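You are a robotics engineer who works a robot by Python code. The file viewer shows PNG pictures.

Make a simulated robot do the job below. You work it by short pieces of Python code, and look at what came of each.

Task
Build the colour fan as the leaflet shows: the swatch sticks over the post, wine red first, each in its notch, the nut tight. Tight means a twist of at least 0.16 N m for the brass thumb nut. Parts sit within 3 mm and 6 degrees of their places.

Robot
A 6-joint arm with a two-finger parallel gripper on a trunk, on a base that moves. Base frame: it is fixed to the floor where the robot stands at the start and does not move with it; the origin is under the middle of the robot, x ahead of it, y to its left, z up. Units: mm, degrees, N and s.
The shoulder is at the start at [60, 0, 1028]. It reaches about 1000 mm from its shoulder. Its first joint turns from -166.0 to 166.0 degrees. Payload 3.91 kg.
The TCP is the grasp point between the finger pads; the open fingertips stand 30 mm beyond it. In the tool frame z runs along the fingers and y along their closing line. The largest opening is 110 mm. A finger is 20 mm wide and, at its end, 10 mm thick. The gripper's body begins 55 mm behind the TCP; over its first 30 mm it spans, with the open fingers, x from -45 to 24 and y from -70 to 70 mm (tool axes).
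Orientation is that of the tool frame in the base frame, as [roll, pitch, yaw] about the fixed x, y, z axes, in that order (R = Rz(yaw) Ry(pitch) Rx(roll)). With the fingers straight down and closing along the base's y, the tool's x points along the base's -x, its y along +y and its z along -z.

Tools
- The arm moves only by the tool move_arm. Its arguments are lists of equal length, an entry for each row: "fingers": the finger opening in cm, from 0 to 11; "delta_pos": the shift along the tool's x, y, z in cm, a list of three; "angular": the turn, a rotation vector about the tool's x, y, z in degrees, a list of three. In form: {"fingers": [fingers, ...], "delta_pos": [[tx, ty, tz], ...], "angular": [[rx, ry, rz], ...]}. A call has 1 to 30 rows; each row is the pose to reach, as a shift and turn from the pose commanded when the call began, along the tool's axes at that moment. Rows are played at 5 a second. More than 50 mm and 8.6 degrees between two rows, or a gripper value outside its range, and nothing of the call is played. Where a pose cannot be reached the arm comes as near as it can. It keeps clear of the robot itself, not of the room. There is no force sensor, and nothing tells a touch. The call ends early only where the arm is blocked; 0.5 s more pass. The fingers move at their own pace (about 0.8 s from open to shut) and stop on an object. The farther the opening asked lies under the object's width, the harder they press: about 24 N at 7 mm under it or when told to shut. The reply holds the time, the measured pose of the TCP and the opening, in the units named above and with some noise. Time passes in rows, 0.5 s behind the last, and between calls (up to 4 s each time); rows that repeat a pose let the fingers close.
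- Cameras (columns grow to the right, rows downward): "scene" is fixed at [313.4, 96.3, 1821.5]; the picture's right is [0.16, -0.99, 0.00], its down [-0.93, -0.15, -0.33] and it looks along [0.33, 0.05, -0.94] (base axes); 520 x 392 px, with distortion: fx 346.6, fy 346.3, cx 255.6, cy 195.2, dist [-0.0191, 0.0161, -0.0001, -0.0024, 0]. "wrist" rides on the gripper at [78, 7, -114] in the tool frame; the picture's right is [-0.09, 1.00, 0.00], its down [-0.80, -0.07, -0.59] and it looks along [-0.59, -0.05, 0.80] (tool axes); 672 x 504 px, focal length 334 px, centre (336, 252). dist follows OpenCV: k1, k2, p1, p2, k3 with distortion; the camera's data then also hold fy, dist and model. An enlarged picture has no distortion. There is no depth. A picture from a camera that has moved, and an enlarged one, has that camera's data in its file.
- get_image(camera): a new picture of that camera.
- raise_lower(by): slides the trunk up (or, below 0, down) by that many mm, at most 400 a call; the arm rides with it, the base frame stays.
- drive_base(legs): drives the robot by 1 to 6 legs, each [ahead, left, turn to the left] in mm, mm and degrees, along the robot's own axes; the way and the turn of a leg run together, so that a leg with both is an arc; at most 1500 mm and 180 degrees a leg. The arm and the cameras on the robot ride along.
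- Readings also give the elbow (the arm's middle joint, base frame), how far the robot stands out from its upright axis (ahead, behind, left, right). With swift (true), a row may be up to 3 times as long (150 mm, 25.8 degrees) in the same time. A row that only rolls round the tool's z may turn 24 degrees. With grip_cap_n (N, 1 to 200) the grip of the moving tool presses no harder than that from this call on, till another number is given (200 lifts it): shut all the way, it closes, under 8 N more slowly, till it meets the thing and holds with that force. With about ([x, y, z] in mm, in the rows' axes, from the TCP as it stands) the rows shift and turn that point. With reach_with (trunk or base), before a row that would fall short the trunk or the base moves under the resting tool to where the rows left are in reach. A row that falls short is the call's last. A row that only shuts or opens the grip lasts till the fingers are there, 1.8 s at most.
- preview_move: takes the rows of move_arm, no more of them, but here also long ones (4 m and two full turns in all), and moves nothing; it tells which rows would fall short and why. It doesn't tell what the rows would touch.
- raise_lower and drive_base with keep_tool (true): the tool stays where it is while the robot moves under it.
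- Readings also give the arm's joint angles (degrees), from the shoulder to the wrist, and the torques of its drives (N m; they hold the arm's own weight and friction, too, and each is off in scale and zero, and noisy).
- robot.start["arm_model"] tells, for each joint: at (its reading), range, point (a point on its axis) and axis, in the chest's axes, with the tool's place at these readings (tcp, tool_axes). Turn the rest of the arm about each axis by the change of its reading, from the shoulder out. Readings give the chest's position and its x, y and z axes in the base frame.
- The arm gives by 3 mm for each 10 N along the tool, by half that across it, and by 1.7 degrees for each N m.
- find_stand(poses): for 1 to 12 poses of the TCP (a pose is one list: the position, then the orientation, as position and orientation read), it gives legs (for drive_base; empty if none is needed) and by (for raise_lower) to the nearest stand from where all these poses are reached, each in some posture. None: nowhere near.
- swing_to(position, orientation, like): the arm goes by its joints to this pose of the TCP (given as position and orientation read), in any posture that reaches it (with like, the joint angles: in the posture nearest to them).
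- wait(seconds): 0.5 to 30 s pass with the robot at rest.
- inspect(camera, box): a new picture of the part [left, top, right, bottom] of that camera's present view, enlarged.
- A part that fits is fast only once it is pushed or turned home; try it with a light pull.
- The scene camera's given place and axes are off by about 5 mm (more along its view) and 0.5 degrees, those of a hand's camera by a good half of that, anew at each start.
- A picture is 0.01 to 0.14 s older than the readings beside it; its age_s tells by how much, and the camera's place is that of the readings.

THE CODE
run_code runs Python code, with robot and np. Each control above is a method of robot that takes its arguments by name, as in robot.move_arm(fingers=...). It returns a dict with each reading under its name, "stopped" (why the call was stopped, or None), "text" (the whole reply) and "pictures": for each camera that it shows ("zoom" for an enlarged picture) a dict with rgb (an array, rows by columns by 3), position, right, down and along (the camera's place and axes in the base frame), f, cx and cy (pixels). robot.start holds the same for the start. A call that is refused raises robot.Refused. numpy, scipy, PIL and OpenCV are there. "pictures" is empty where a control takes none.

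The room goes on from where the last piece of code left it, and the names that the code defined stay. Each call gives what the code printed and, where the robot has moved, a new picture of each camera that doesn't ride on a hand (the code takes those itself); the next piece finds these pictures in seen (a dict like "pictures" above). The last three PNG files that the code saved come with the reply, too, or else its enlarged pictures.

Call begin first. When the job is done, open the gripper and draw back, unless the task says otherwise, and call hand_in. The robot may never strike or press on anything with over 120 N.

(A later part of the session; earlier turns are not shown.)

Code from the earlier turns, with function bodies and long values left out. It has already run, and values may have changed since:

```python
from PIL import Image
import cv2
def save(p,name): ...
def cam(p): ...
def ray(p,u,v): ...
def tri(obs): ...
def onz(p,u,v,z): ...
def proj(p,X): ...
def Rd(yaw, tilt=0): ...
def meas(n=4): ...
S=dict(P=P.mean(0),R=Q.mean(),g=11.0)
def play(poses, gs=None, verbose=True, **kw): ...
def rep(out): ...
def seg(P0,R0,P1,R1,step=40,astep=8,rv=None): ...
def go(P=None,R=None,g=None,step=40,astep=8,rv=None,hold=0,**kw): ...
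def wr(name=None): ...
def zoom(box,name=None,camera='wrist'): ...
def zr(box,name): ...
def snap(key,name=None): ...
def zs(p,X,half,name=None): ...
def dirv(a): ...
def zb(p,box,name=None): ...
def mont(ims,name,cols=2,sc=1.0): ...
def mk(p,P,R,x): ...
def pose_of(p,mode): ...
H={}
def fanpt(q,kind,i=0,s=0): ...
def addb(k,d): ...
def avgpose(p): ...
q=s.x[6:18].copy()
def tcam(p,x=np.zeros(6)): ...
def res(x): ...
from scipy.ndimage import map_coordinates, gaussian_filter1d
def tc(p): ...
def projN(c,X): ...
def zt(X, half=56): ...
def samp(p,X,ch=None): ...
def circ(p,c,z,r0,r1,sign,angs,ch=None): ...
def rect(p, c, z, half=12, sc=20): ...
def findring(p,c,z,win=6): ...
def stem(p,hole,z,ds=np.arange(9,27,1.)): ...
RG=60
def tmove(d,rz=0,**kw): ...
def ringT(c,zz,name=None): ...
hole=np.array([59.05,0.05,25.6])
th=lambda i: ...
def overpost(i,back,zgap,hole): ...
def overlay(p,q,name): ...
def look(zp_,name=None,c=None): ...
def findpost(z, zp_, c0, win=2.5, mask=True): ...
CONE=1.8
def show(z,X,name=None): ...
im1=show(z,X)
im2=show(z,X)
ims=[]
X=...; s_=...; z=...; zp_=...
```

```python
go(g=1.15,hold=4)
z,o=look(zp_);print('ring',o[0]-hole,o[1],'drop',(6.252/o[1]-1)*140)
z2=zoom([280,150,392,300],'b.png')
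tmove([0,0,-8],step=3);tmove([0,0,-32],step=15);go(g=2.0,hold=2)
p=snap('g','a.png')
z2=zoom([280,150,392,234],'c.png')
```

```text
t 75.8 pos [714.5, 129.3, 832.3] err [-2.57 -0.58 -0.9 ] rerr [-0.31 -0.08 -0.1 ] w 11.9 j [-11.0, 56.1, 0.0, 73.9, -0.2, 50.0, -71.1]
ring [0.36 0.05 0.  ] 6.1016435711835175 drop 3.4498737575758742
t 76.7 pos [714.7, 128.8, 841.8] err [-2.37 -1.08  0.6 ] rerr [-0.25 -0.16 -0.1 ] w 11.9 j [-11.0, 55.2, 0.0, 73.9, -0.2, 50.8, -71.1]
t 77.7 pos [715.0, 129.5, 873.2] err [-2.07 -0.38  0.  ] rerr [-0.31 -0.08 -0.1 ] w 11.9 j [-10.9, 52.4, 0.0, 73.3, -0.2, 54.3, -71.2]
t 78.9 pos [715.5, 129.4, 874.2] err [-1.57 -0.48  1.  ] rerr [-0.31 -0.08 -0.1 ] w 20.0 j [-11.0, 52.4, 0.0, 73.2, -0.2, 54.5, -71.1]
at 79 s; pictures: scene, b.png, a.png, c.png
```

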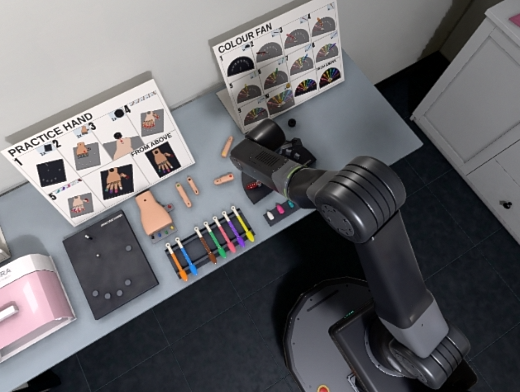

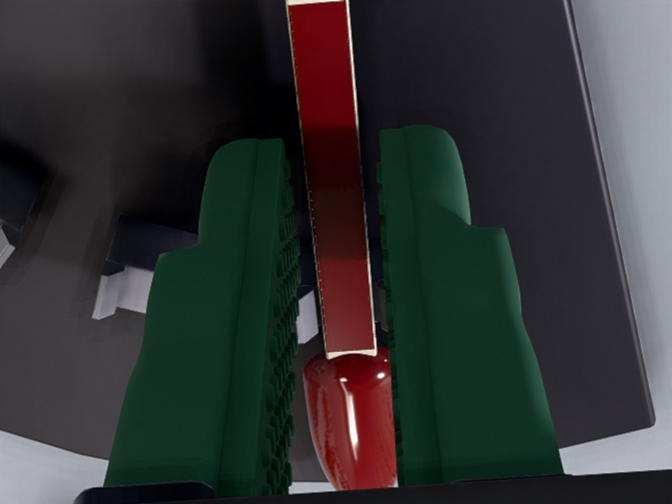

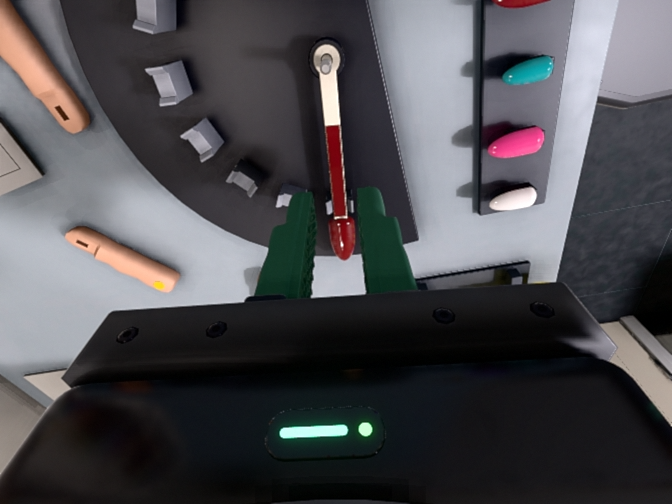

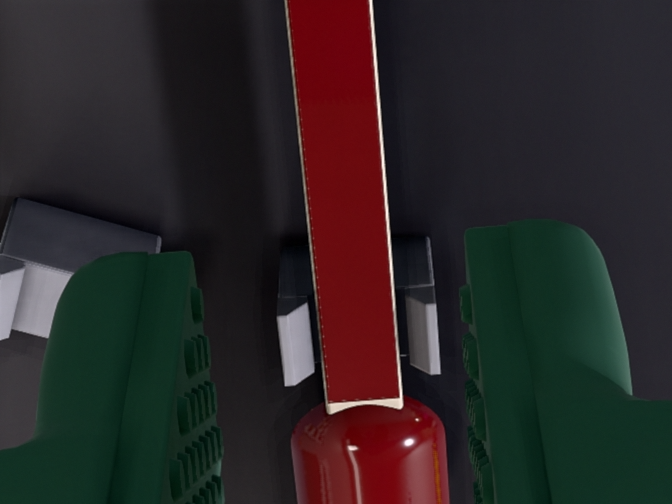

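```python
def pick(name):
    global hole
    go([S['P'][0],S['P'][1],900],verbose=False)
    P0=H[name]+[0.8,1.0,0]-dirv(40)*RG;P0[2]=836
    R=Rd(39.7)
    # always turn by way of yaw 310 (joint 6 range)
    y0=S['R'].as_euler('xyz',degrees=True)[2]%360
    if y0<100: y0+=360
    go([P0[0],P0[1],900],R,g=2.0,rv=[0,0,-(399.7-y0)],verbose=False);go(P0,R,step=20,hold=1,verbose=False)
    o,i_,a,w_,m,z=ringT([RG,0],39);print('hover',o,round(a,2),round(w_,2),round(m,2))
    assert abs(o[1]-6.22)<.15 and abs(a)<4 and abs(w_-8)<.5
    tmove([o[0][0]-59.3,o[0][1]-np.radians(a)*59,13],rz=a,step=5,hold=1,verbose=False)
    o,i_,a,w_,m,z=ringT([RG,0],25.8);print('low',o,round(a,2),round(w_,2))
    assert abs(o[1]-6.22)<.15
    d=np.array([o[0][0]-59.3,o[0][1]-np.radians(a)*59,0])
    if np.abs(d).max()>.7: tmove(d*.8,hold=1,verbose=False)
    go(g=0,hold=6,grip_cap_n=20)
    tmove([0,0,-6],step=3,verbose=False);tmove([0,0,-30],step=15)
    o,i_,a,w_,m,z=ringT([RG,0],25.6);print('held',o,round(a,2),round(w_,2))
    zz=139.9*6.262/o[1]-114.3
    o,i_,a,w_,m,z=ringT(o[0],zz);hole=o[0].copy();print('hole',hole)
    return wr()
def approach(i):
    global X,zp_
    go([S['P'][0],S['P'][1],900],verbose=False)
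    P,R=overpost(i,13,8,hole)
    go([P[0],P[1],900],R,rv=[0,0,399.7-(th(i)+180)],verbose=False);go(P,R,step=15,hold=1)
    zp_=hole[2]+2.1+8
    z=zt([hole[0]+6,0,30],64);X,s_=findpost(z,zp_,hole+[13,0,0],win=5,mask=False);print('post',X-hole,s_)
    zn=zoom([130,20,530,230]);qt=q.copy();qt[:4]=[X[0],-X[1],-zp_-q[11],180+22*(i-1)]
    return overlay(zn,qt,'o.png'),z['rgb']
p=pick('pink')
a,b=approach(2);mont([p,a,b],'a.png')
```

```text
hover (array([60.55,  0.33, 39.  ]), np.float64(6.292557610172643), 0.029208190688799984) 0.14 8.13 0.71
low (array([59.15,  1.06, 25.8 ]), np.float64(6.233472928499833), 0.031073356921721196) 0.13 8.04
t 88.9 pos [526.1, 225.0, 824.2] err [-2.2   0.49  1.2 ] rerr [-0.36 -0.04  0.14] w 6.9 j [-32.7, 54.5, 0.0, 80.0, -0.1, 45.6, -146.8]
t 90.7 pos [526.9, 224.9, 860.9] err [-1.4   0.39  1.9 ] rerr [-0.36 -0.04  0.14] w 6.9 j [-32.7, 50.8, 0.0, 79.7, -0.1, 49.6, -146.8]
held (array([59.31, -0.1 , 25.6 ]), np.float64(6.283426030629943), 0.027070926347208424) -0.14 8.13
hole [59.38 -0.08 25.12]
t 96.5 pos [734.5, 150.9, 865.7] err [-0.88  0.4  -1.02] rerr [ 0.   0.  -0.1] w 6.9 j [-10.7, 55.8, 0.0, 67.3, 0.1, 56.9, -49.4]
post [12.19  1.15 10.1 ] 18.978586196899414
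at 97 s; pictures: scene, o.png, a.png
```

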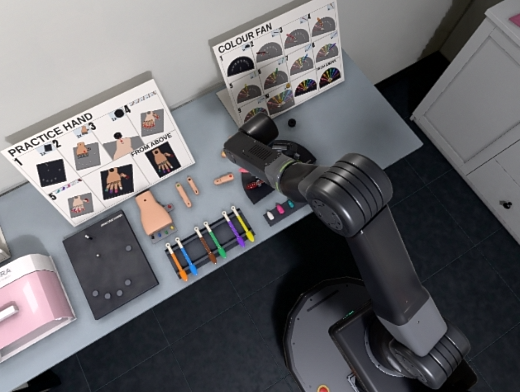

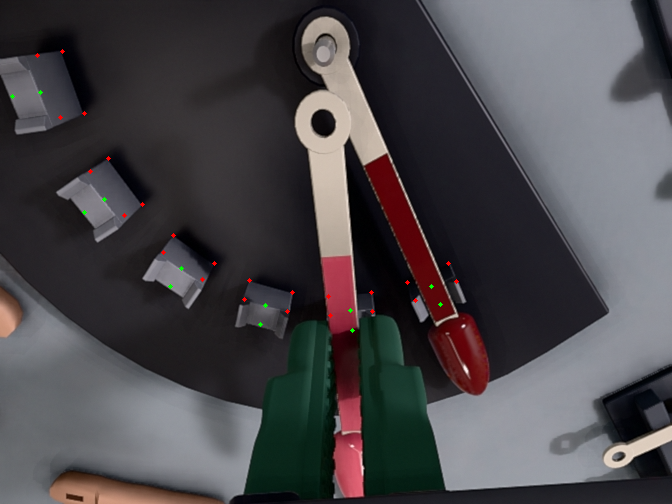

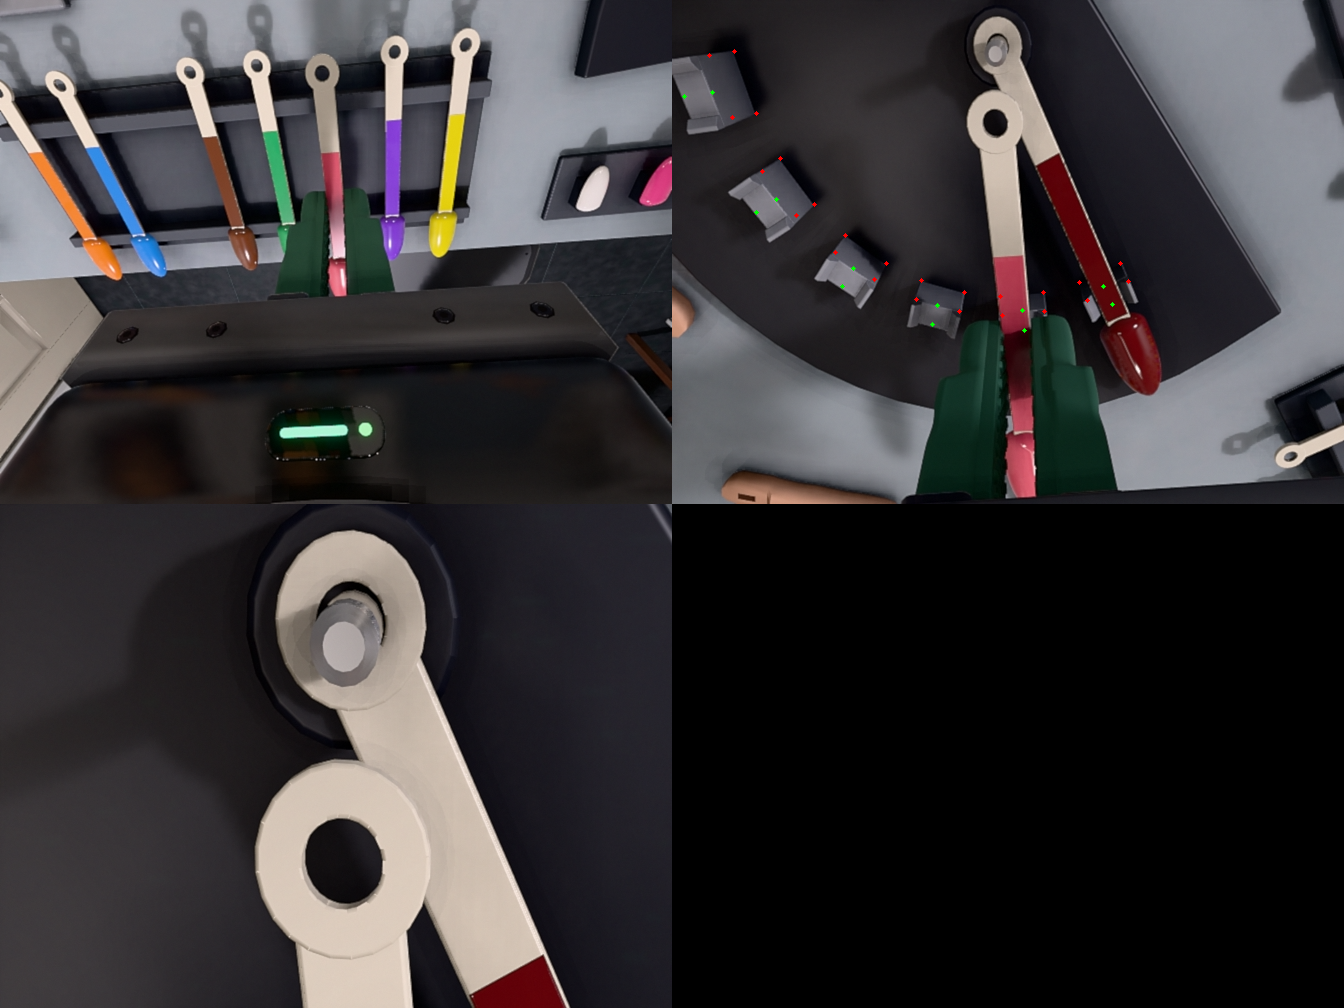

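```python
def chk(win=2.2):
    global X
    z,o=look(zp_);X,s_=findpost(z,zp_,hole,win=win);d=X-hole
    print('post',d,round(s_,1),'ring',(o[0]-hole)[:2],round(o[1],3));IM.append(show(z,X))
    return np.hypot(*d[:2]),np.hypot(*(o[0]-hole)[:2]),o[1]
def thread(i,gap=2.0):
    global zp_,IM
    IM=[];kw=dict(verbose=False)
    d=X-hole;tmove([d[0],d[1],2],hold=1,**kw);tmove([0,0,3.5],hold=2,**kw);zp_-=5.5
    e,sl,r0=chk()
    for k in range(4):
        if e<.6: break
        d=(X-hole)*.75;tmove([d[0],d[1],0],hold=2,**kw);e,sl,r0=chk()
    assert e<.9
    total=(zp_-hole[2])+26.5-2.1*(i-1)-gap
    steps=[2,2,2,3];rest=total-9;n=int(np.ceil(rest/5));steps+=[rest/n]*n
    for dz in steps:
        d=(X-hole)*.55;tmove([d[0],d[1],dz],hold=1,step=1.5 if dz<=3 else 2,**kw);zp_-=dz
        e,sl,r_=chk()
        if e>1.35 or sl>.35 or abs(r_-r0)>.06: print('HALT');return False
        if zp_-hole[2]>0 and e>.8:
            d=(X-hole)*.6;tmove([d[0],d[1],0],hold=2,**kw);chk()
    rep(S['last']);return True
def release():
    z,o0=look(zp_);go(g=1.15,hold=4,verbose=False)
    z,o=look(zp_);print('ring',o[0]-hole,o[1],'drop',(o0[1]/o[1]-1)*140)
    tmove([0,0,-8],step=3,verbose=False);tmove([0,0,-32],step=15,verbose=False);go(g=2.0,hold=2)
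    return wr(),zoom([280,150,392,234])
ok=thread(2);mont(IM,'a.png',cols=4,sc=.6);wr('b.png');print(ok)
```

```text
post [ 0.39 -0.13  4.6 ] 19.3 ring [-0.13 -0.03] 6.193
post [ 0.13 -0.55  2.6 ] 19.0 ring [-0.14 -0.01] 6.201
post [-0.03 -0.73  0.6 ] 18.4 ring [-0.16  0.02] 6.216
post [ 0.79  0.05 -1.4 ] 19.6 ring [-0.13 -0.01] 6.191
post [-0.33  0.09 -4.4 ] 23.0 ring [-0.13 -0.03] 6.195
post [-0.43  0.31 -8.9 ] 20.5 ring [-0.11 -0.01] 6.214
post [ -0.05  -0.39 -13.4 ] 20.1 ring [0.07 0.02] 6.268
HALT
False
at 103 s; pictures: scene, a.png, b.png
```

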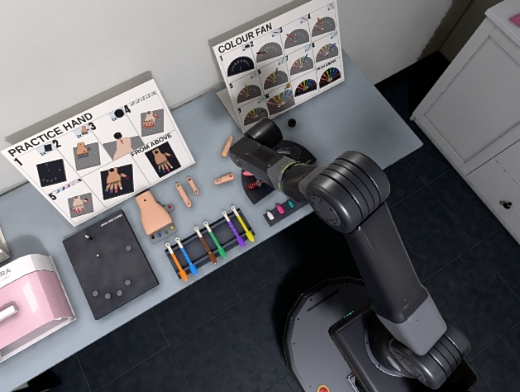

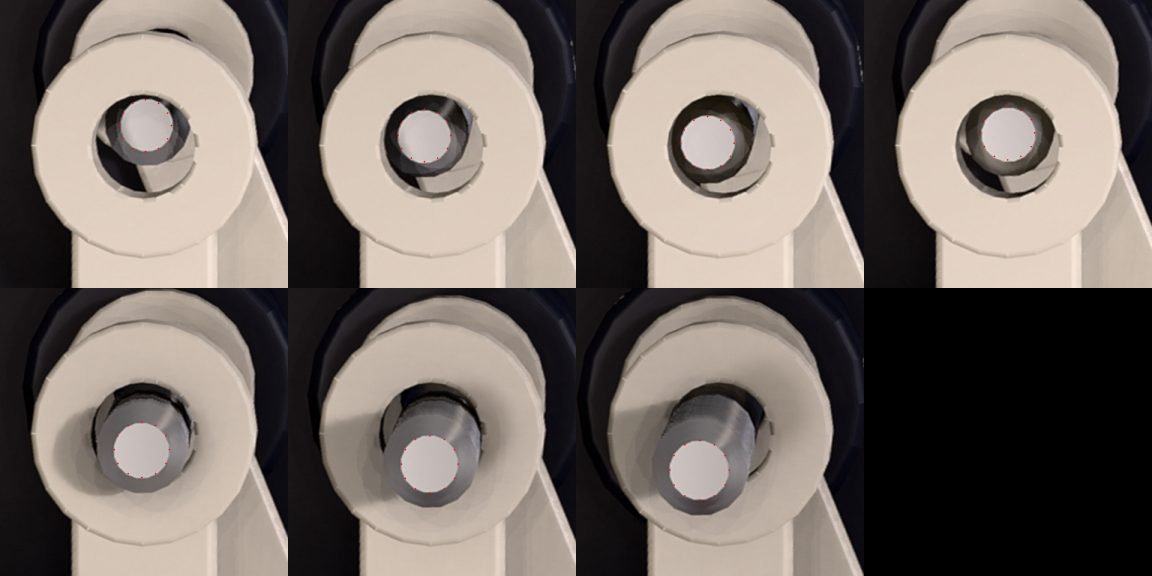

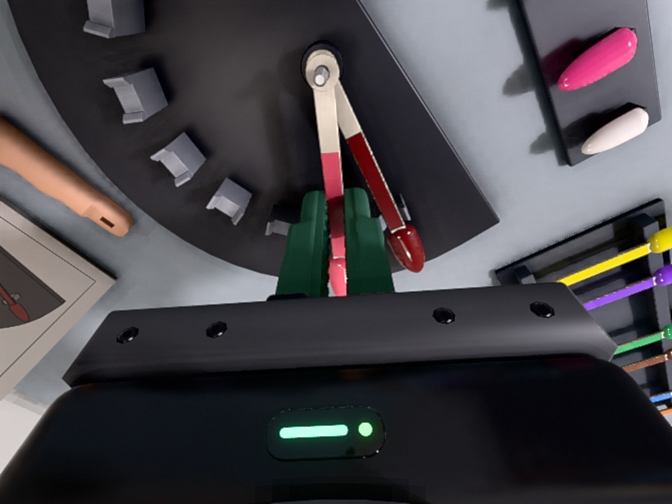

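```python
def thread(i,gap=2.0):
    global zp_,IM
    IM=[];kw=dict(verbose=False)
    d=X-hole;tmove([d[0],d[1],2],hold=1,**kw);tmove([0,0,3.5],hold=2,**kw);zp_-=5.5
    e,sl,r0=chk()
    for k in range(4):
        if e<.6: break
        d=(X-hole)*.75;tmove([d[0],d[1],0],hold=2,**kw);e,sl,r0=chk()
    assert e<.9
    total=(zp_-hole[2])+26.5-2.1*(i-1)-gap
    steps=[2,2,2,3];rest=total-9;n=int(np.ceil(rest/5));steps+=[rest/n]*n
    for dz in steps:
        d=(X-hole)*.55;tmove([d[0],d[1],dz],hold=1,step=1.5 if dz<=3 else 2,**kw);zp_-=dz
        e,sl,r_=chk()
        if e>1.35 or sl>.45 or abs(r_-6.25)>.16: print('HALT');return False
        if zp_-hole[2]>0 and e>.8:
            d=(X-hole)*.6;tmove([d[0],d[1],0],hold=2,**kw);chk()
    rep(S['last']);return True
IM=[]
for dz in (4.5,4.5):
    d=(X-hole)*.55;tmove([d[0],d[1],dz],hold=1,step=2);zp_-=dz;e,sl,r_=chk()
pp=wr()
if e<1.3 and sl<.6:
    a,b=release();mont([pp,a,b],'b.png')
mont(IM,'a.png',cols=4,sc=.6)
```

```text
t 103.6 pos [735.6, 137.3, 839.6] err [-1.61 -0.88  0.88] rerr [ 0.   0.  -0.1] w 6.9 j [-9.9, 57.4, 0.0, 69.5, 0.1, 53.1, -50.3]
post [ -0.31  -0.31 -17.9 ] 19.7 ring [0.05 0.02] 6.253
t 104.8 pos [735.6, 138.3, 835.1] err [-1.75 -0.08  0.88] rerr [ 0.   0.  -0.1] w 6.9 j [-9.9, 57.9, 0.0, 69.3, 0.1, 52.7, -50.3]
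post [ -0.17   0.23 -22.4 ] 19.7 ring [-0.09  0.02] 6.242
ring [0.25 0.21 0.  ] 6.1049143683809355 drop 3.144265163765483
t 109.3 pos [735.8, 138.2, 873.9] err [-1.55 -0.18 -0.32] rerr [-0.02  0.1  -0.1 ] w 20.1 j [-9.9, 54.3, 0.0, 68.8, 0.1, 57.0, -50.2]
at 109 s; pictures: scene, b.png, a.png
```

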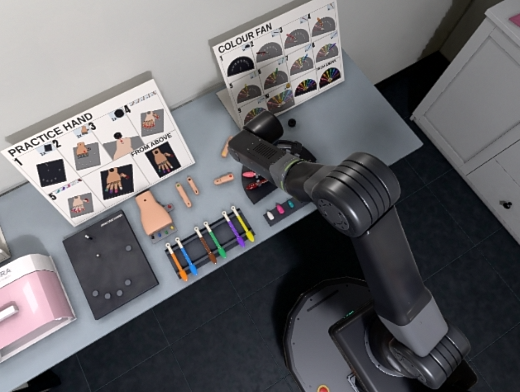

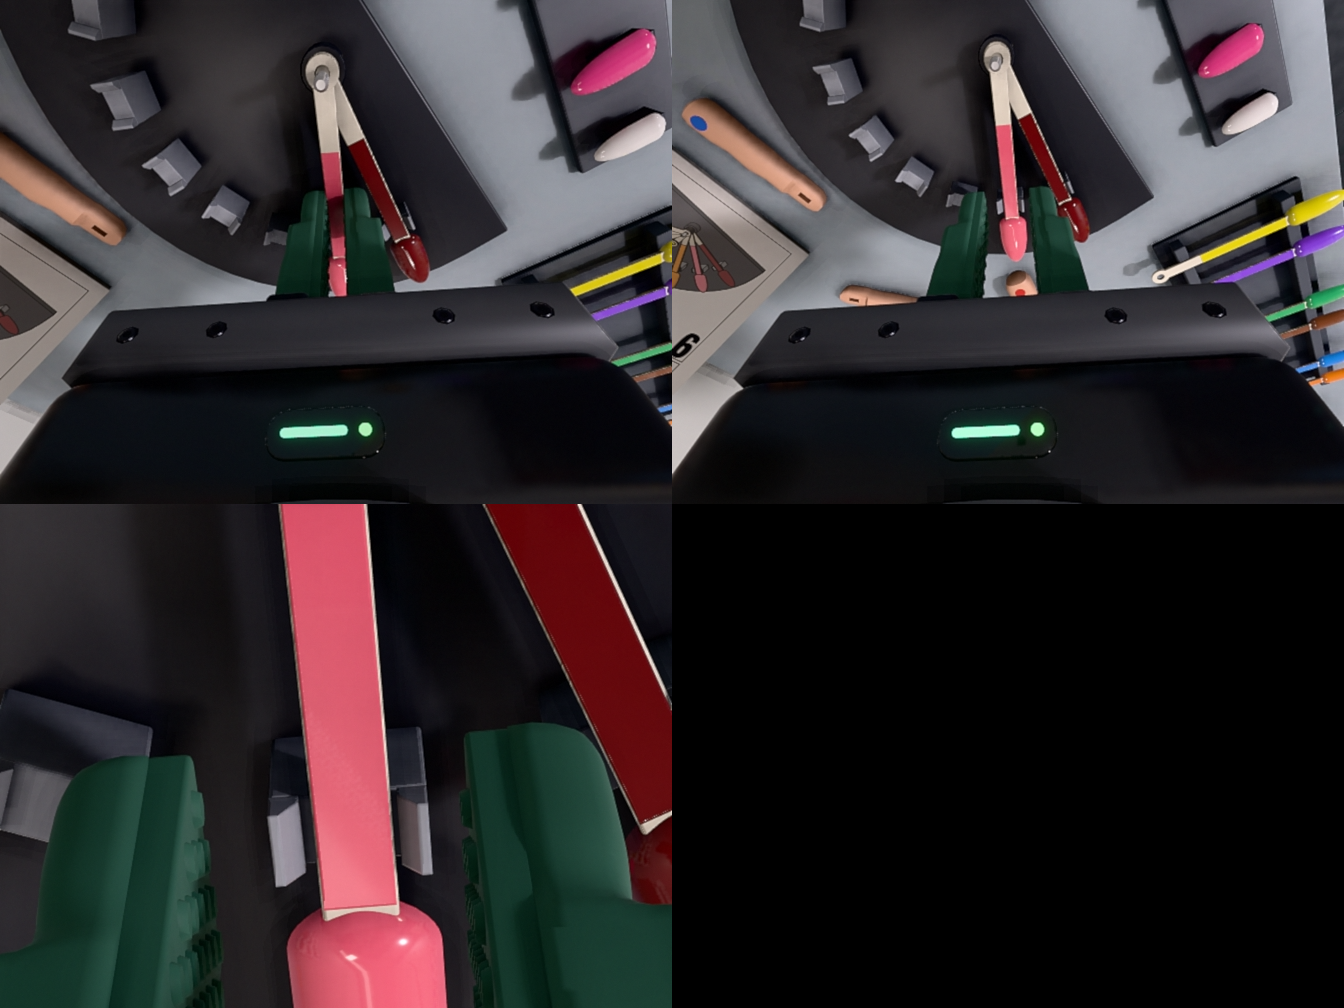

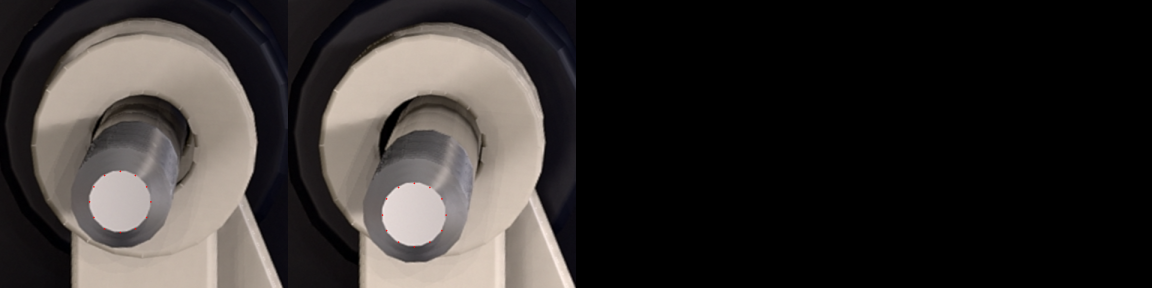

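```python
p=pick('orange')
a,b=approach(3);mont([p,a],'o.png')
```

```text
hover (array([61.41,  1.76, 39.  ]), np.float64(6.254647973703459), 0.03179754791119427) 0.04 8.04 0.62
low (array([59.29, -0.14, 25.8 ]), np.float64(6.283047196612006), 0.031852184894492375) 0.06 8.1
t 118.7 pos [424.5, 346.7, 822.0] err [-3.02 -1.1  -1.  ] rerr [-0.29 -0.11  0.04] w 6.9 j [-44.7, 62.6, 0.0, 60.9, 0.0, 56.7, -134.8]
t 120.3 pos [423.8, 346.7, 858.8] err [-3.72 -1.1  -0.2 ] rerr [-0.29 -0.11  0.04] w 6.9 j [-44.8, 59.5, 0.0, 60.5, 0.0, 60.3, -134.7]
held (array([59.25, -0.03, 25.6 ]), np.float64(6.2748301907398965), 0.01733244192941097) 0.04 8.1
hole [59.29 -0.02 25.31]
t 126.3 pos [761.8, 148.5, 867.1] err [-1.24 -1.59  0.19] rerr [-0.08  0.12 -0.  ] w 6.9 j [-8.8, 57.6, 0.0, 63.1, 0.0, 59.3, -29.6]
post [11.71  0.75 10.1 ] 17.7323055267334
at 126 s; pictures: scene, o.png
```

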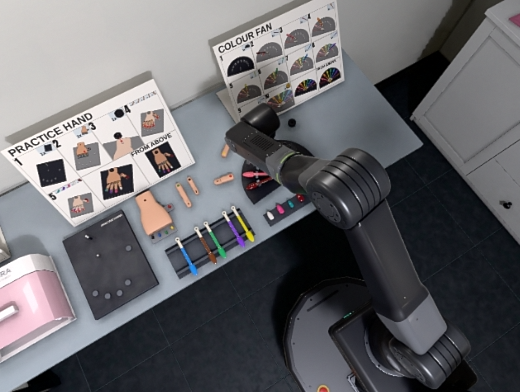

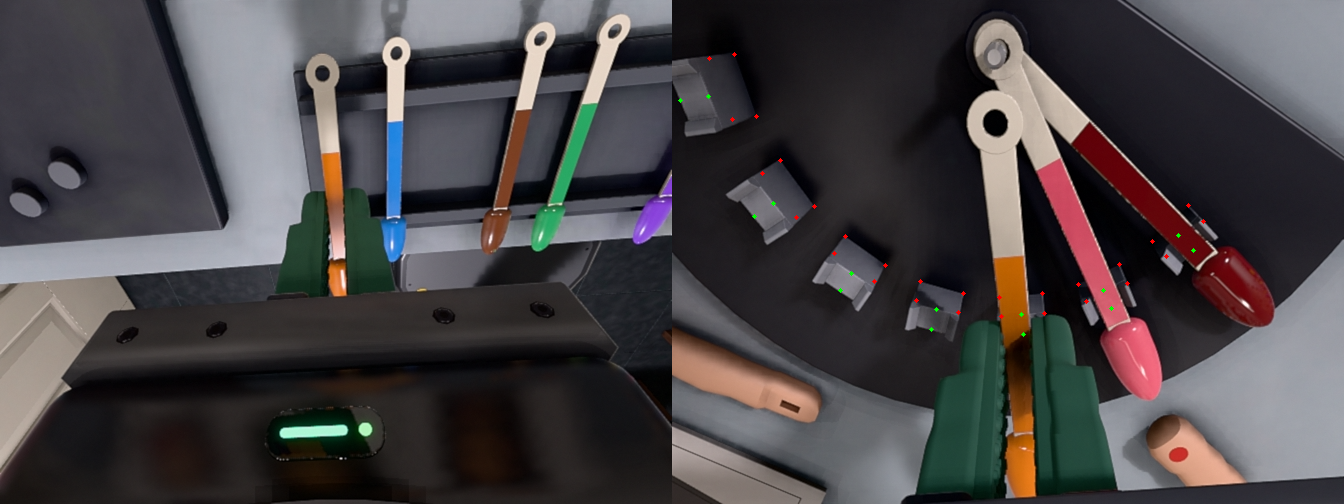

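```python
def place(i):
    ok=thread(i,gap=1.3);mont(IM,'a.png',cols=5,sc=.5);pp=wr()
    if ok:
        a,b=release();mont([a,b],'b.png')
    else: save(pp,'b.png')
    return ok
place(3)
```

```text
post [0.15 0.05 4.6 ] 15.9 ring [-0.1  -0.03] 6.234
post [0.87 0.67 2.6 ] 12.7 ring [-0.03 -0.02] 6.237
post [0.41 0.13 2.6 ] 17.6 ring [-0.1  -0.02] 6.24
post [ 0.25 -0.17  0.6 ] 18.1 ring [-0.11 -0.04] 6.228
post [ 0.45 -0.47 -1.4 ] 16.4 ring [-0.11 -0.05] 6.227
post [-0.13 -0.27 -4.4 ] 21.2 ring [-0.1  -0.03] 6.227
post [-0.45  0.09 -8.55] 20.8 ring [-0.05 -0.02] 6.238
post [ -0.25  -0.35 -12.7 ] 21.3 ring [-0.07 -0.03] 6.239
post [  0.31   0.07 -16.85] 20.2 ring [-0.   -0.08] 6.254
post [  0.43   0.27 -21.  ] 20.3 ring [ 0.   -0.08] 6.26
t 136.0 pos [758.6, 137.8, 837.1] err [-1.25 -0.05  1.29] rerr [-0.08  0.12 -0.  ] w 6.9 j [-8.3, 59.3, 0.0, 65.6, 0.0, 55.1, -30.0]
ring [0.76 0.25 0.  ] 6.212222567716927 drop 1.0836698705829795
t 141.1 pos [758.1, 137.1, 876.9] err [-1.75 -0.75  1.09] rerr [-0.18  0.14 -0.  ] w 20.1 j [-8.3, 55.7, 0.0, 65.3, 0.0, 59.1, -30.1]
at 141 s; pictures: scene, a.png, b.png
```

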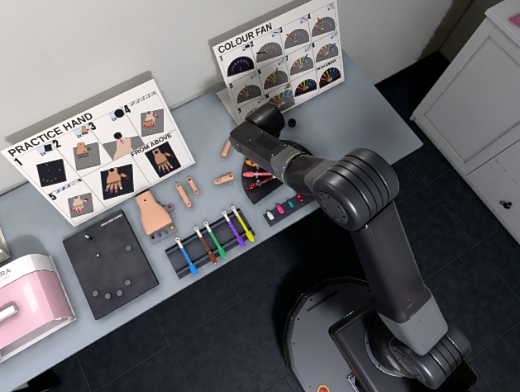

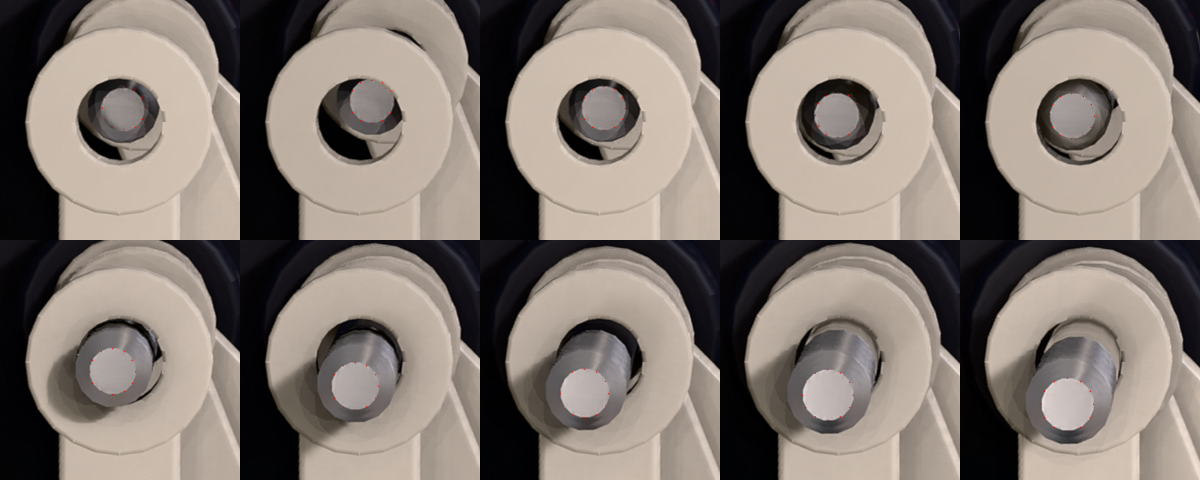

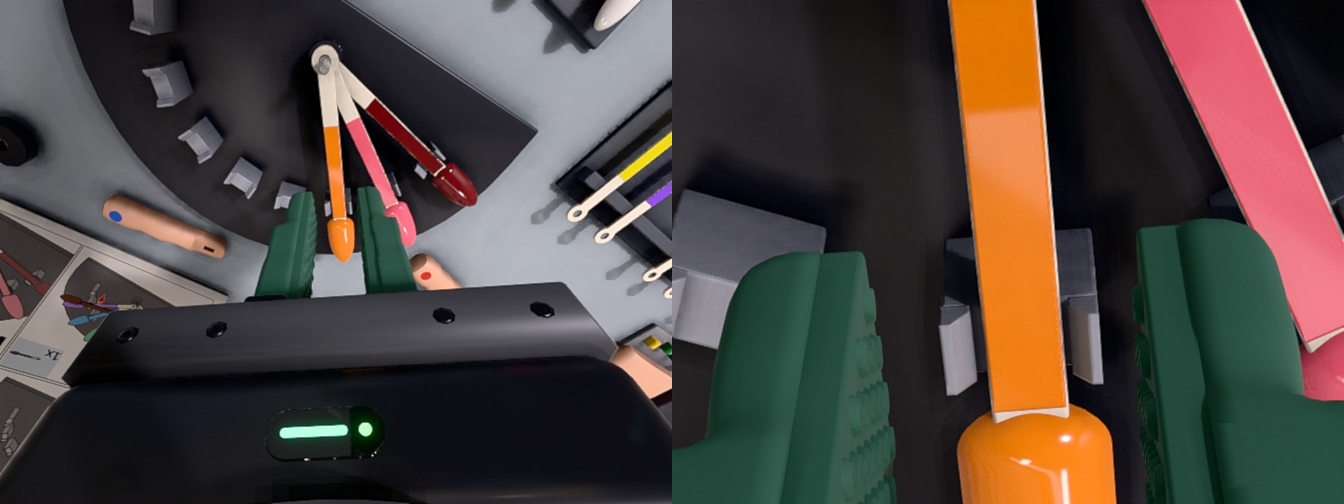

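```python
p=pick('yellow')
a,b=approach(4);mont([p,a],'o.png')
```

```text
hover (array([61.63,  1.89, 39.  ]), np.float64(6.194095902340952), 0.029927399521838538) 0.04 7.98 0.74
low (array([58.02, -0.04, 25.8 ]), np.float64(6.207652601192267), 0.03636926333864787) -0.02 8.01
t 151.8 pos [568.5, 173.6, 823.2] err [-0.83 -1.46  0.2 ] rerr [-0.2   0.09 -0.16] w 7.2 j [-26.6, 52.6, 0.0, 84.8, 0.0, 42.7, -152.8]
t 153.3 pos [568.6, 173.2, 860.5] err [-0.73 -1.86  1.5 ] rerr [-0.2   0.09 -0.16] w 7.2 j [-26.6, 48.6, 0.0, 84.7, 0.0, 46.8, -152.8]
held (array([59.1 ,  0.01, 25.6 ]), np.float64(6.253923695719327), 0.029142035137474487) -0.02 8.07
hole [59.07  0.01 25.78]
t 160.3 pos [786.5, 138.3, 867.9] err [-1.89 -0.96  0.52] rerr [-0.31  0.08  0.1 ] w 7.2 j [-6.5, 58.8, 0.0, 60.3, -0.2, 61.1, -9.8]
post [11.69  0.83 10.1 ] 20.062406539916992
at 160 s; pictures: scene, o.png
```

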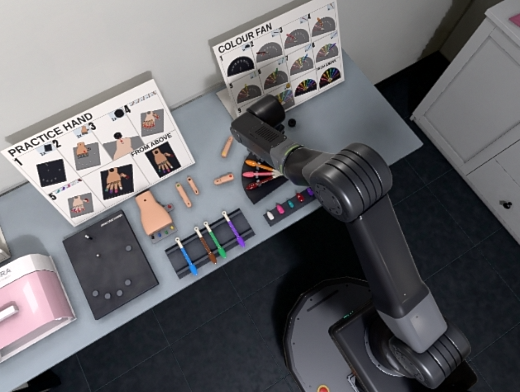

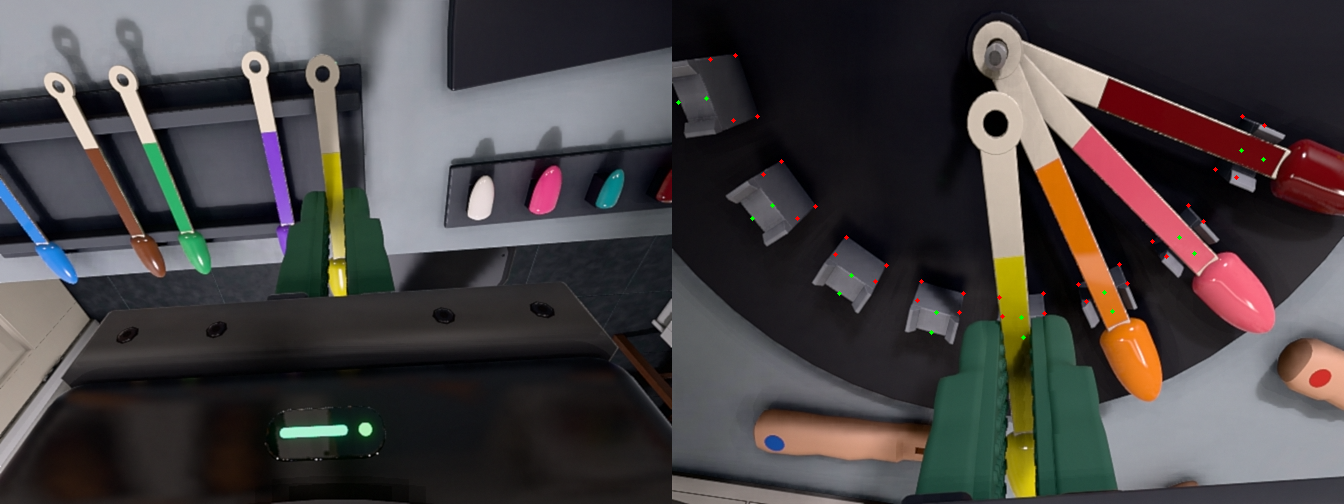

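```python
place(4)
```

```text
post [0.45 0.13 4.6 ] 18.0 ring [ 0.02 -0.05] 6.232
post [-0.13  0.19  2.6 ] 18.6 ring [-0.01 -0.05] 6.236
post [ 0.87 -0.37  0.6 ] 17.2 ring [-0.   -0.05] 6.232
post [ 0.85 -0.57  0.6 ] 18.5 ring [ 0.   -0.05] 6.233
post [ 0.03 -0.55 -1.4 ] 20.1 ring [-0.05 -0.05] 6.239
post [-0.41  0.07 -4.4 ] 25.9 ring [ 0.   -0.05] 6.239
post [-0.23  0.29 -9.23] 24.3 ring [ 0.02 -0.  ] 6.237
post [ -0.29   0.03 -14.07] 23.3 ring [-0.04  0.01] 6.229
post [ -0.19   0.15 -18.9 ] 23.2 ring [-0.04  0.03] 6.231
t 168.4 pos [779.6, 128.1, 840.9] err [-1.62 -1.09  2.52] rerr [-0.36 -0.    0.1 ] w 7.2 j [-6.3, 60.0, 0.0, 63.5, -0.1, 56.7, -9.9]
ring [0.21 0.08 0.  ] 6.134511817333259 drop 2.2386980443872595
t 173.1 pos [781.3, 129.8, 879.1] err [0.08 0.61 0.72] rerr [-0.39  0.14  0.1 ] w 20.2 j [-6.3, 56.7, 0.0, 62.5, -0.1, 61.0, -9.9]
at 173 s; pictures: scene, a.png, b.png
```

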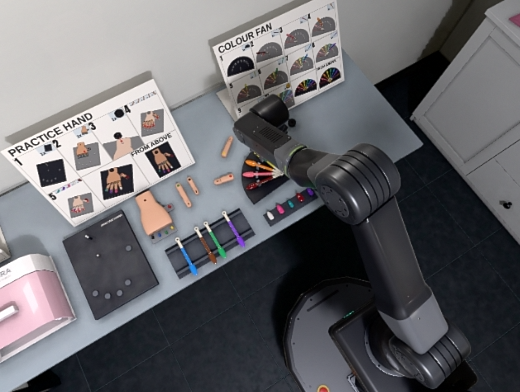

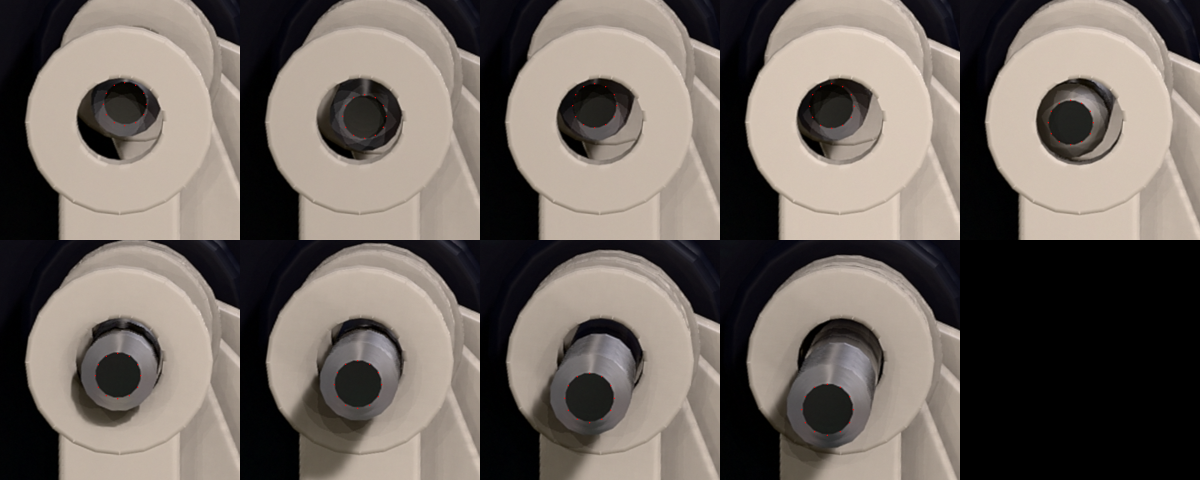

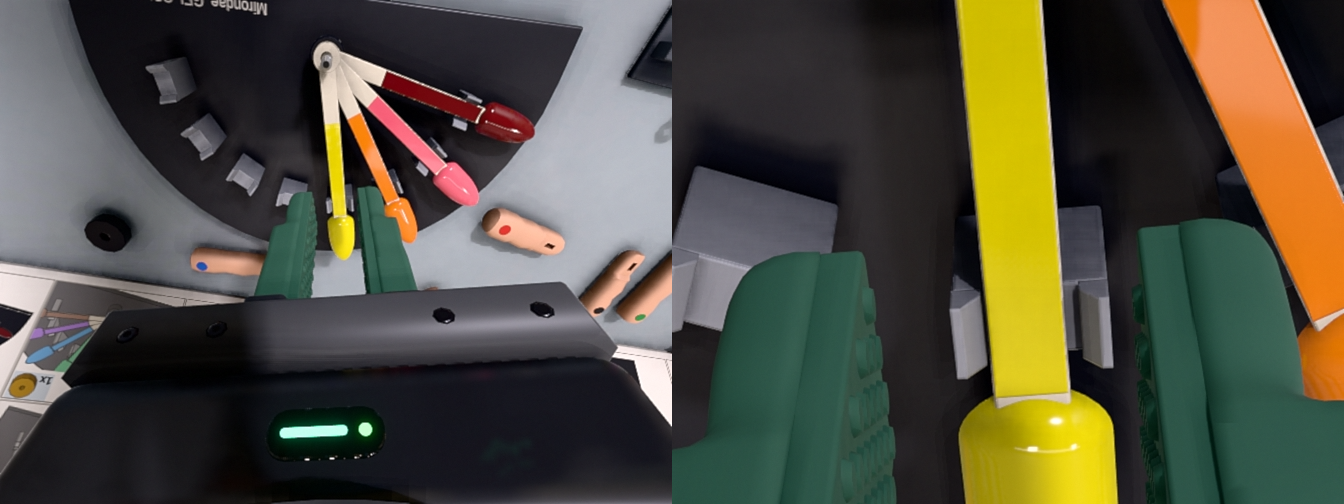

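```python
p=pick('green')
a,b=approach(5);mont([p,a],'o.png')
```

```text
hover (array([60.24,  1.34, 39.  ]), np.float64(6.2709388689179), 0.026515640343219182) 0.21 8.1 0.68
low (array([59.1 , -0.21, 25.8 ]), np.float64(6.26032471078734), 0.03031536853324157) 0.19 8.1
t 183.5 pos [507.0, 249.6, 823.4] err [-0.95  0.75  0.4 ] rerr [-0.36 -0.04 -0.09] w 6.9 j [-35.4, 55.9, 0.0, 76.9, -0.1, 47.5, -143.9]
t 185.1 pos [507.1, 248.4, 859.6] err [-0.85 -0.45  0.6 ] rerr [-0.36 -0.04 -0.09] w 6.9 j [-35.3, 52.2, 0.0, 76.7, -0.1, 51.3, -143.9]
held (array([59.5 ,  0.06, 25.6 ]), np.float64(6.245151193004066), 0.04274682893901094) 0.04 8.07
hole [59.44  0.04 25.98]
t 192.8 pos [806.1, 121.4, 867.1] err [-2.17  1.31 -0.48] rerr [-0.2   0.11 -0.2 ] w 6.9 j [-4.0, 59.3, 0.0, 59.3, -0.1, 61.4, 10.1]
post [13.37 -0.23 10.1 ] 22.283281326293945
at 193 s; pictures: scene, o.png
```

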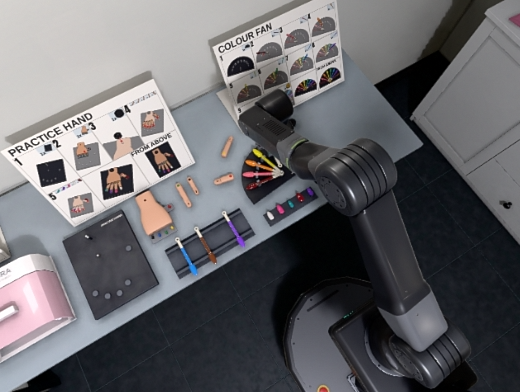

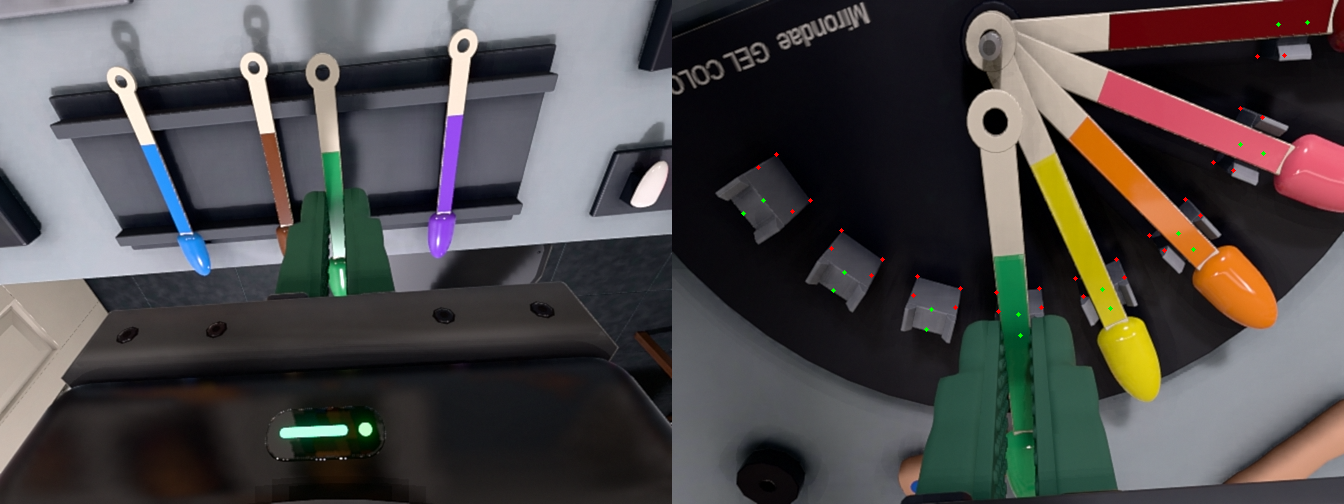

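```python
place(5)
```

```text
post [0.25 0.69 4.6 ] 15.9 ring [-0.01 -0.06] 6.268
post [-0.57 -0.41  4.6 ] 14.6 ring [ 0.01 -0.08] 6.255
post [-0.21  0.37  4.6 ] 18.7 ring [ 0.03 -0.08] 6.236
post [-0.07 -0.33  2.6 ] 15.3 ring [ 0.02 -0.09] 6.242
post [-0.03 -0.13  0.6 ] 16.8 ring [ 0.04 -0.1 ] 6.236
post [-0.27  0.07 -1.4 ] 21.7 ring [ 0.05 -0.07] 6.231
post [-0.37  0.23 -4.4 ] 25.9 ring [ 0.02 -0.06] 6.237
post [ 0.25 -0.19 -8.53] 24.1 ring [ 0.03 -0.07] 6.244
post [ -0.13  -0.31 -12.67] 22.8 ring [ 0.12 -0.13] 6.269
post [ -0.01   0.41 -16.8 ] 22.0 ring [-0.02 -0.09] 6.244
t 201.7 pos [795.9, 113.4, 841.8] err [-2.    0.6   1.12] rerr [-0.11  0.17 -0.2 ] w 6.9 j [-4.2, 60.0, 0.0, 62.9, -0.1, 57.1, 10.3]
ring [0.59 0.73 0.  ] 6.300910088022305 drop -1.2532147476053135
t 206.2 pos [797.4, 114.1, 881.6] err [-0.5   1.3   0.92] rerr [-0.17  0.25 -0.2 ] w 19.8 j [-4.2, 56.8, 0.0, 61.8, -0.1, 61.5, 10.3]
at 206 s; pictures: scene, a.png, b.png
```

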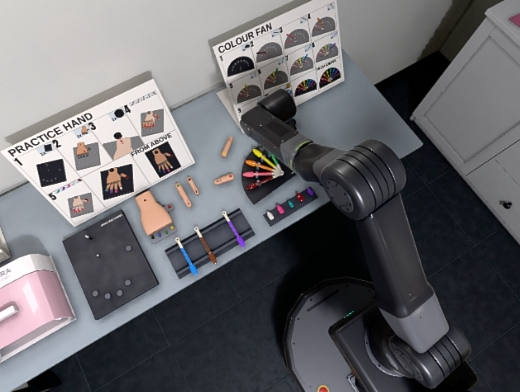

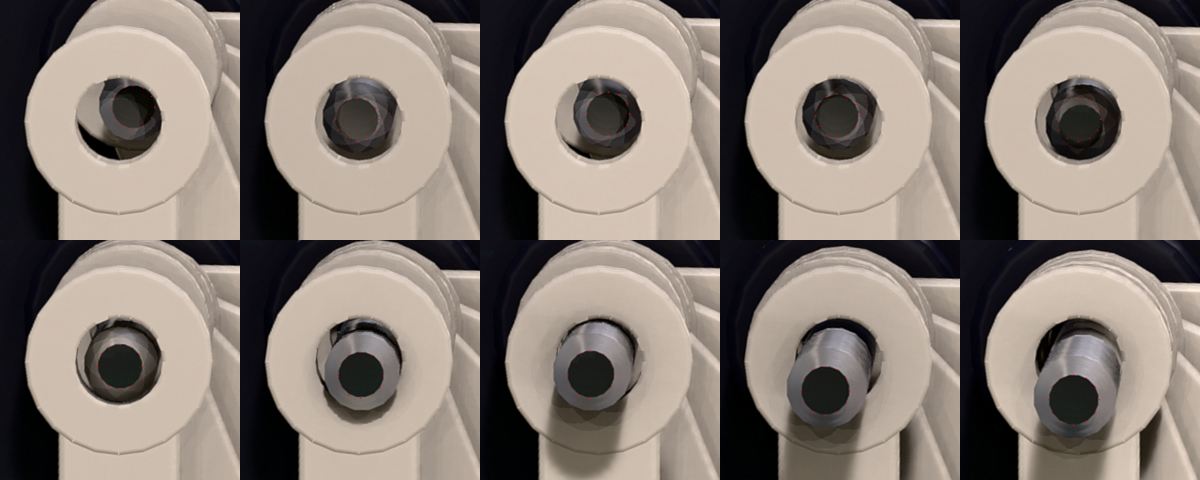

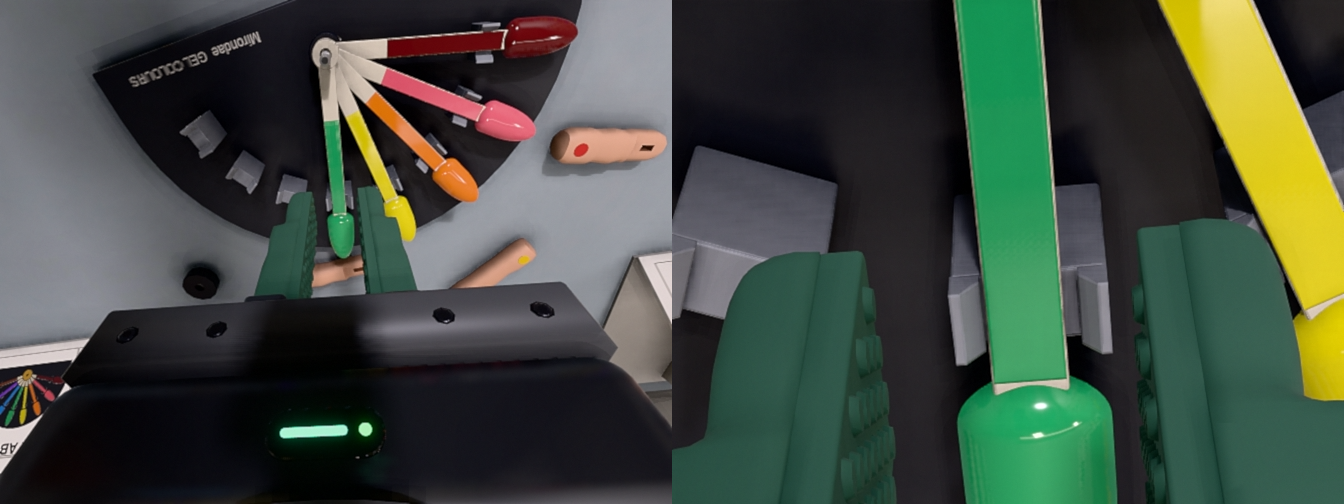

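```python
p=pick('blue')
a,b=approach(6);mont([p,a],'o.png')
```

```text
hover (array([60.24,  0.05, 39.  ]), np.float64(6.212011564484255), 0.03546854500068175) 0.08 8.01 0.67
low (array([59.07, -0.03, 25.8 ]), np.float64(6.202927554404254), 0.031172740376921748) 0.09 8.01
t 217.1 pos [444.6, 322.4, 824.4] err [-1.86 -0.9   1.4 ] rerr [-0.15 -0.13 -0.12] w 7.0 j [-42.6, 60.5, 0.0, 65.7, -0.1, 53.8, -136.8]
t 218.6 pos [445.1, 321.4, 858.4] err [-1.36 -1.9  -0.6 ] rerr [-0.08 -0.06 -0.12] w 7.0 j [-42.7, 57.4, 0.0, 65.5, -0.1, 57.1, -136.8]
held (array([59.42, -0.08, 25.6 ]), np.float64(6.239093295912583), 0.02974521063041502) -0.1 8.07
hole [59.35 -0.1  26.11]
t 226.8 pos [818.6, 94.0, 869.2] err [-0.47 -0.81  1.49] rerr [-0.27 -0.16 -0.1 ] w 7.0 j [-1.7, 58.3, 0.0, 61.3, -0.3, 60.3, 29.7]
post [13.19  1.09 10.1 ] 20.0357608795166
at 227 s; pictures: scene, o.png
```

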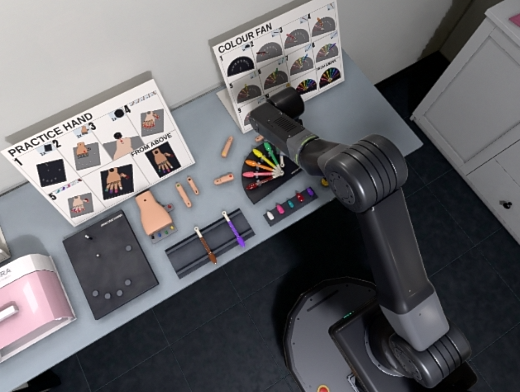

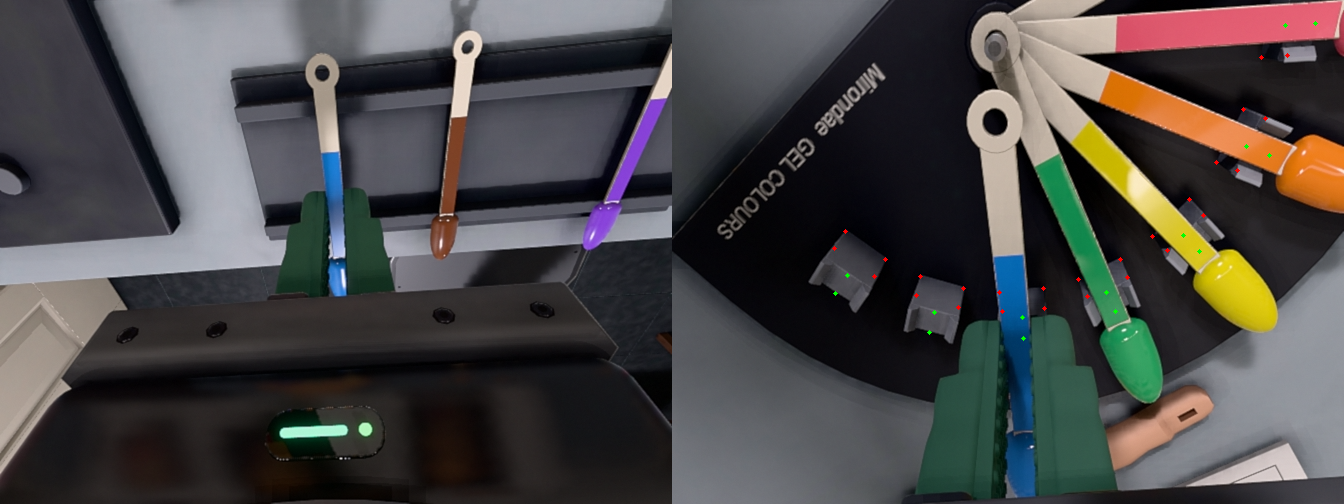

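```python
place(6)
```

```text
post [ 0.33 -0.21  4.6 ] 18.7 ring [0.04 0.01] 6.241
post [0.03 0.03 2.6 ] 17.9 ring [0.04 0.02] 6.243
post [-0.39 -0.73  0.6 ] 17.4 ring [0.03 0.02] 6.252
post [-0.39 -0.65  0.6 ] 16.8 ring [0.04 0.01] 6.239
post [-0.29  0.37 -1.4 ] 18.1 ring [0.03 0.04] 6.256
post [ 0.27 -0.33 -4.4 ] 26.1 ring [0.04 0.01] 6.249
post [-0.39  0.43 -7.83] 23.5 ring [0.01 0.04] 6.265
post [ -0.03   0.57 -11.27] 22.5 ring [0.01 0.07] 6.269
post [ -0.07   0.35 -14.7 ] 21.2 ring [0.03 0.05] 6.267
t 234.6 pos [804.4, 91.3, 842.7] err [-2.1  -1.56 -0.21] rerr [-0.27 -0.16 -0.1 ] w 7.0 j [-2.3, 59.3, 0.0, 64.3, -0.3, 56.2, 30.3]
ring [0.48 0.08 0.  ] 6.282431018024133 drop -0.34265285896938336
t 239.3 pos [805.3, 91.8, 884.0] err [-1.2  -1.06  1.09] rerr [-0.27 -0.16 -0.1 ] w 19.8 j [-2.3, 55.9, 0.0, 63.4, -0.3, 60.7, 30.3]
at 239 s; pictures: scene, a.png, b.png
```

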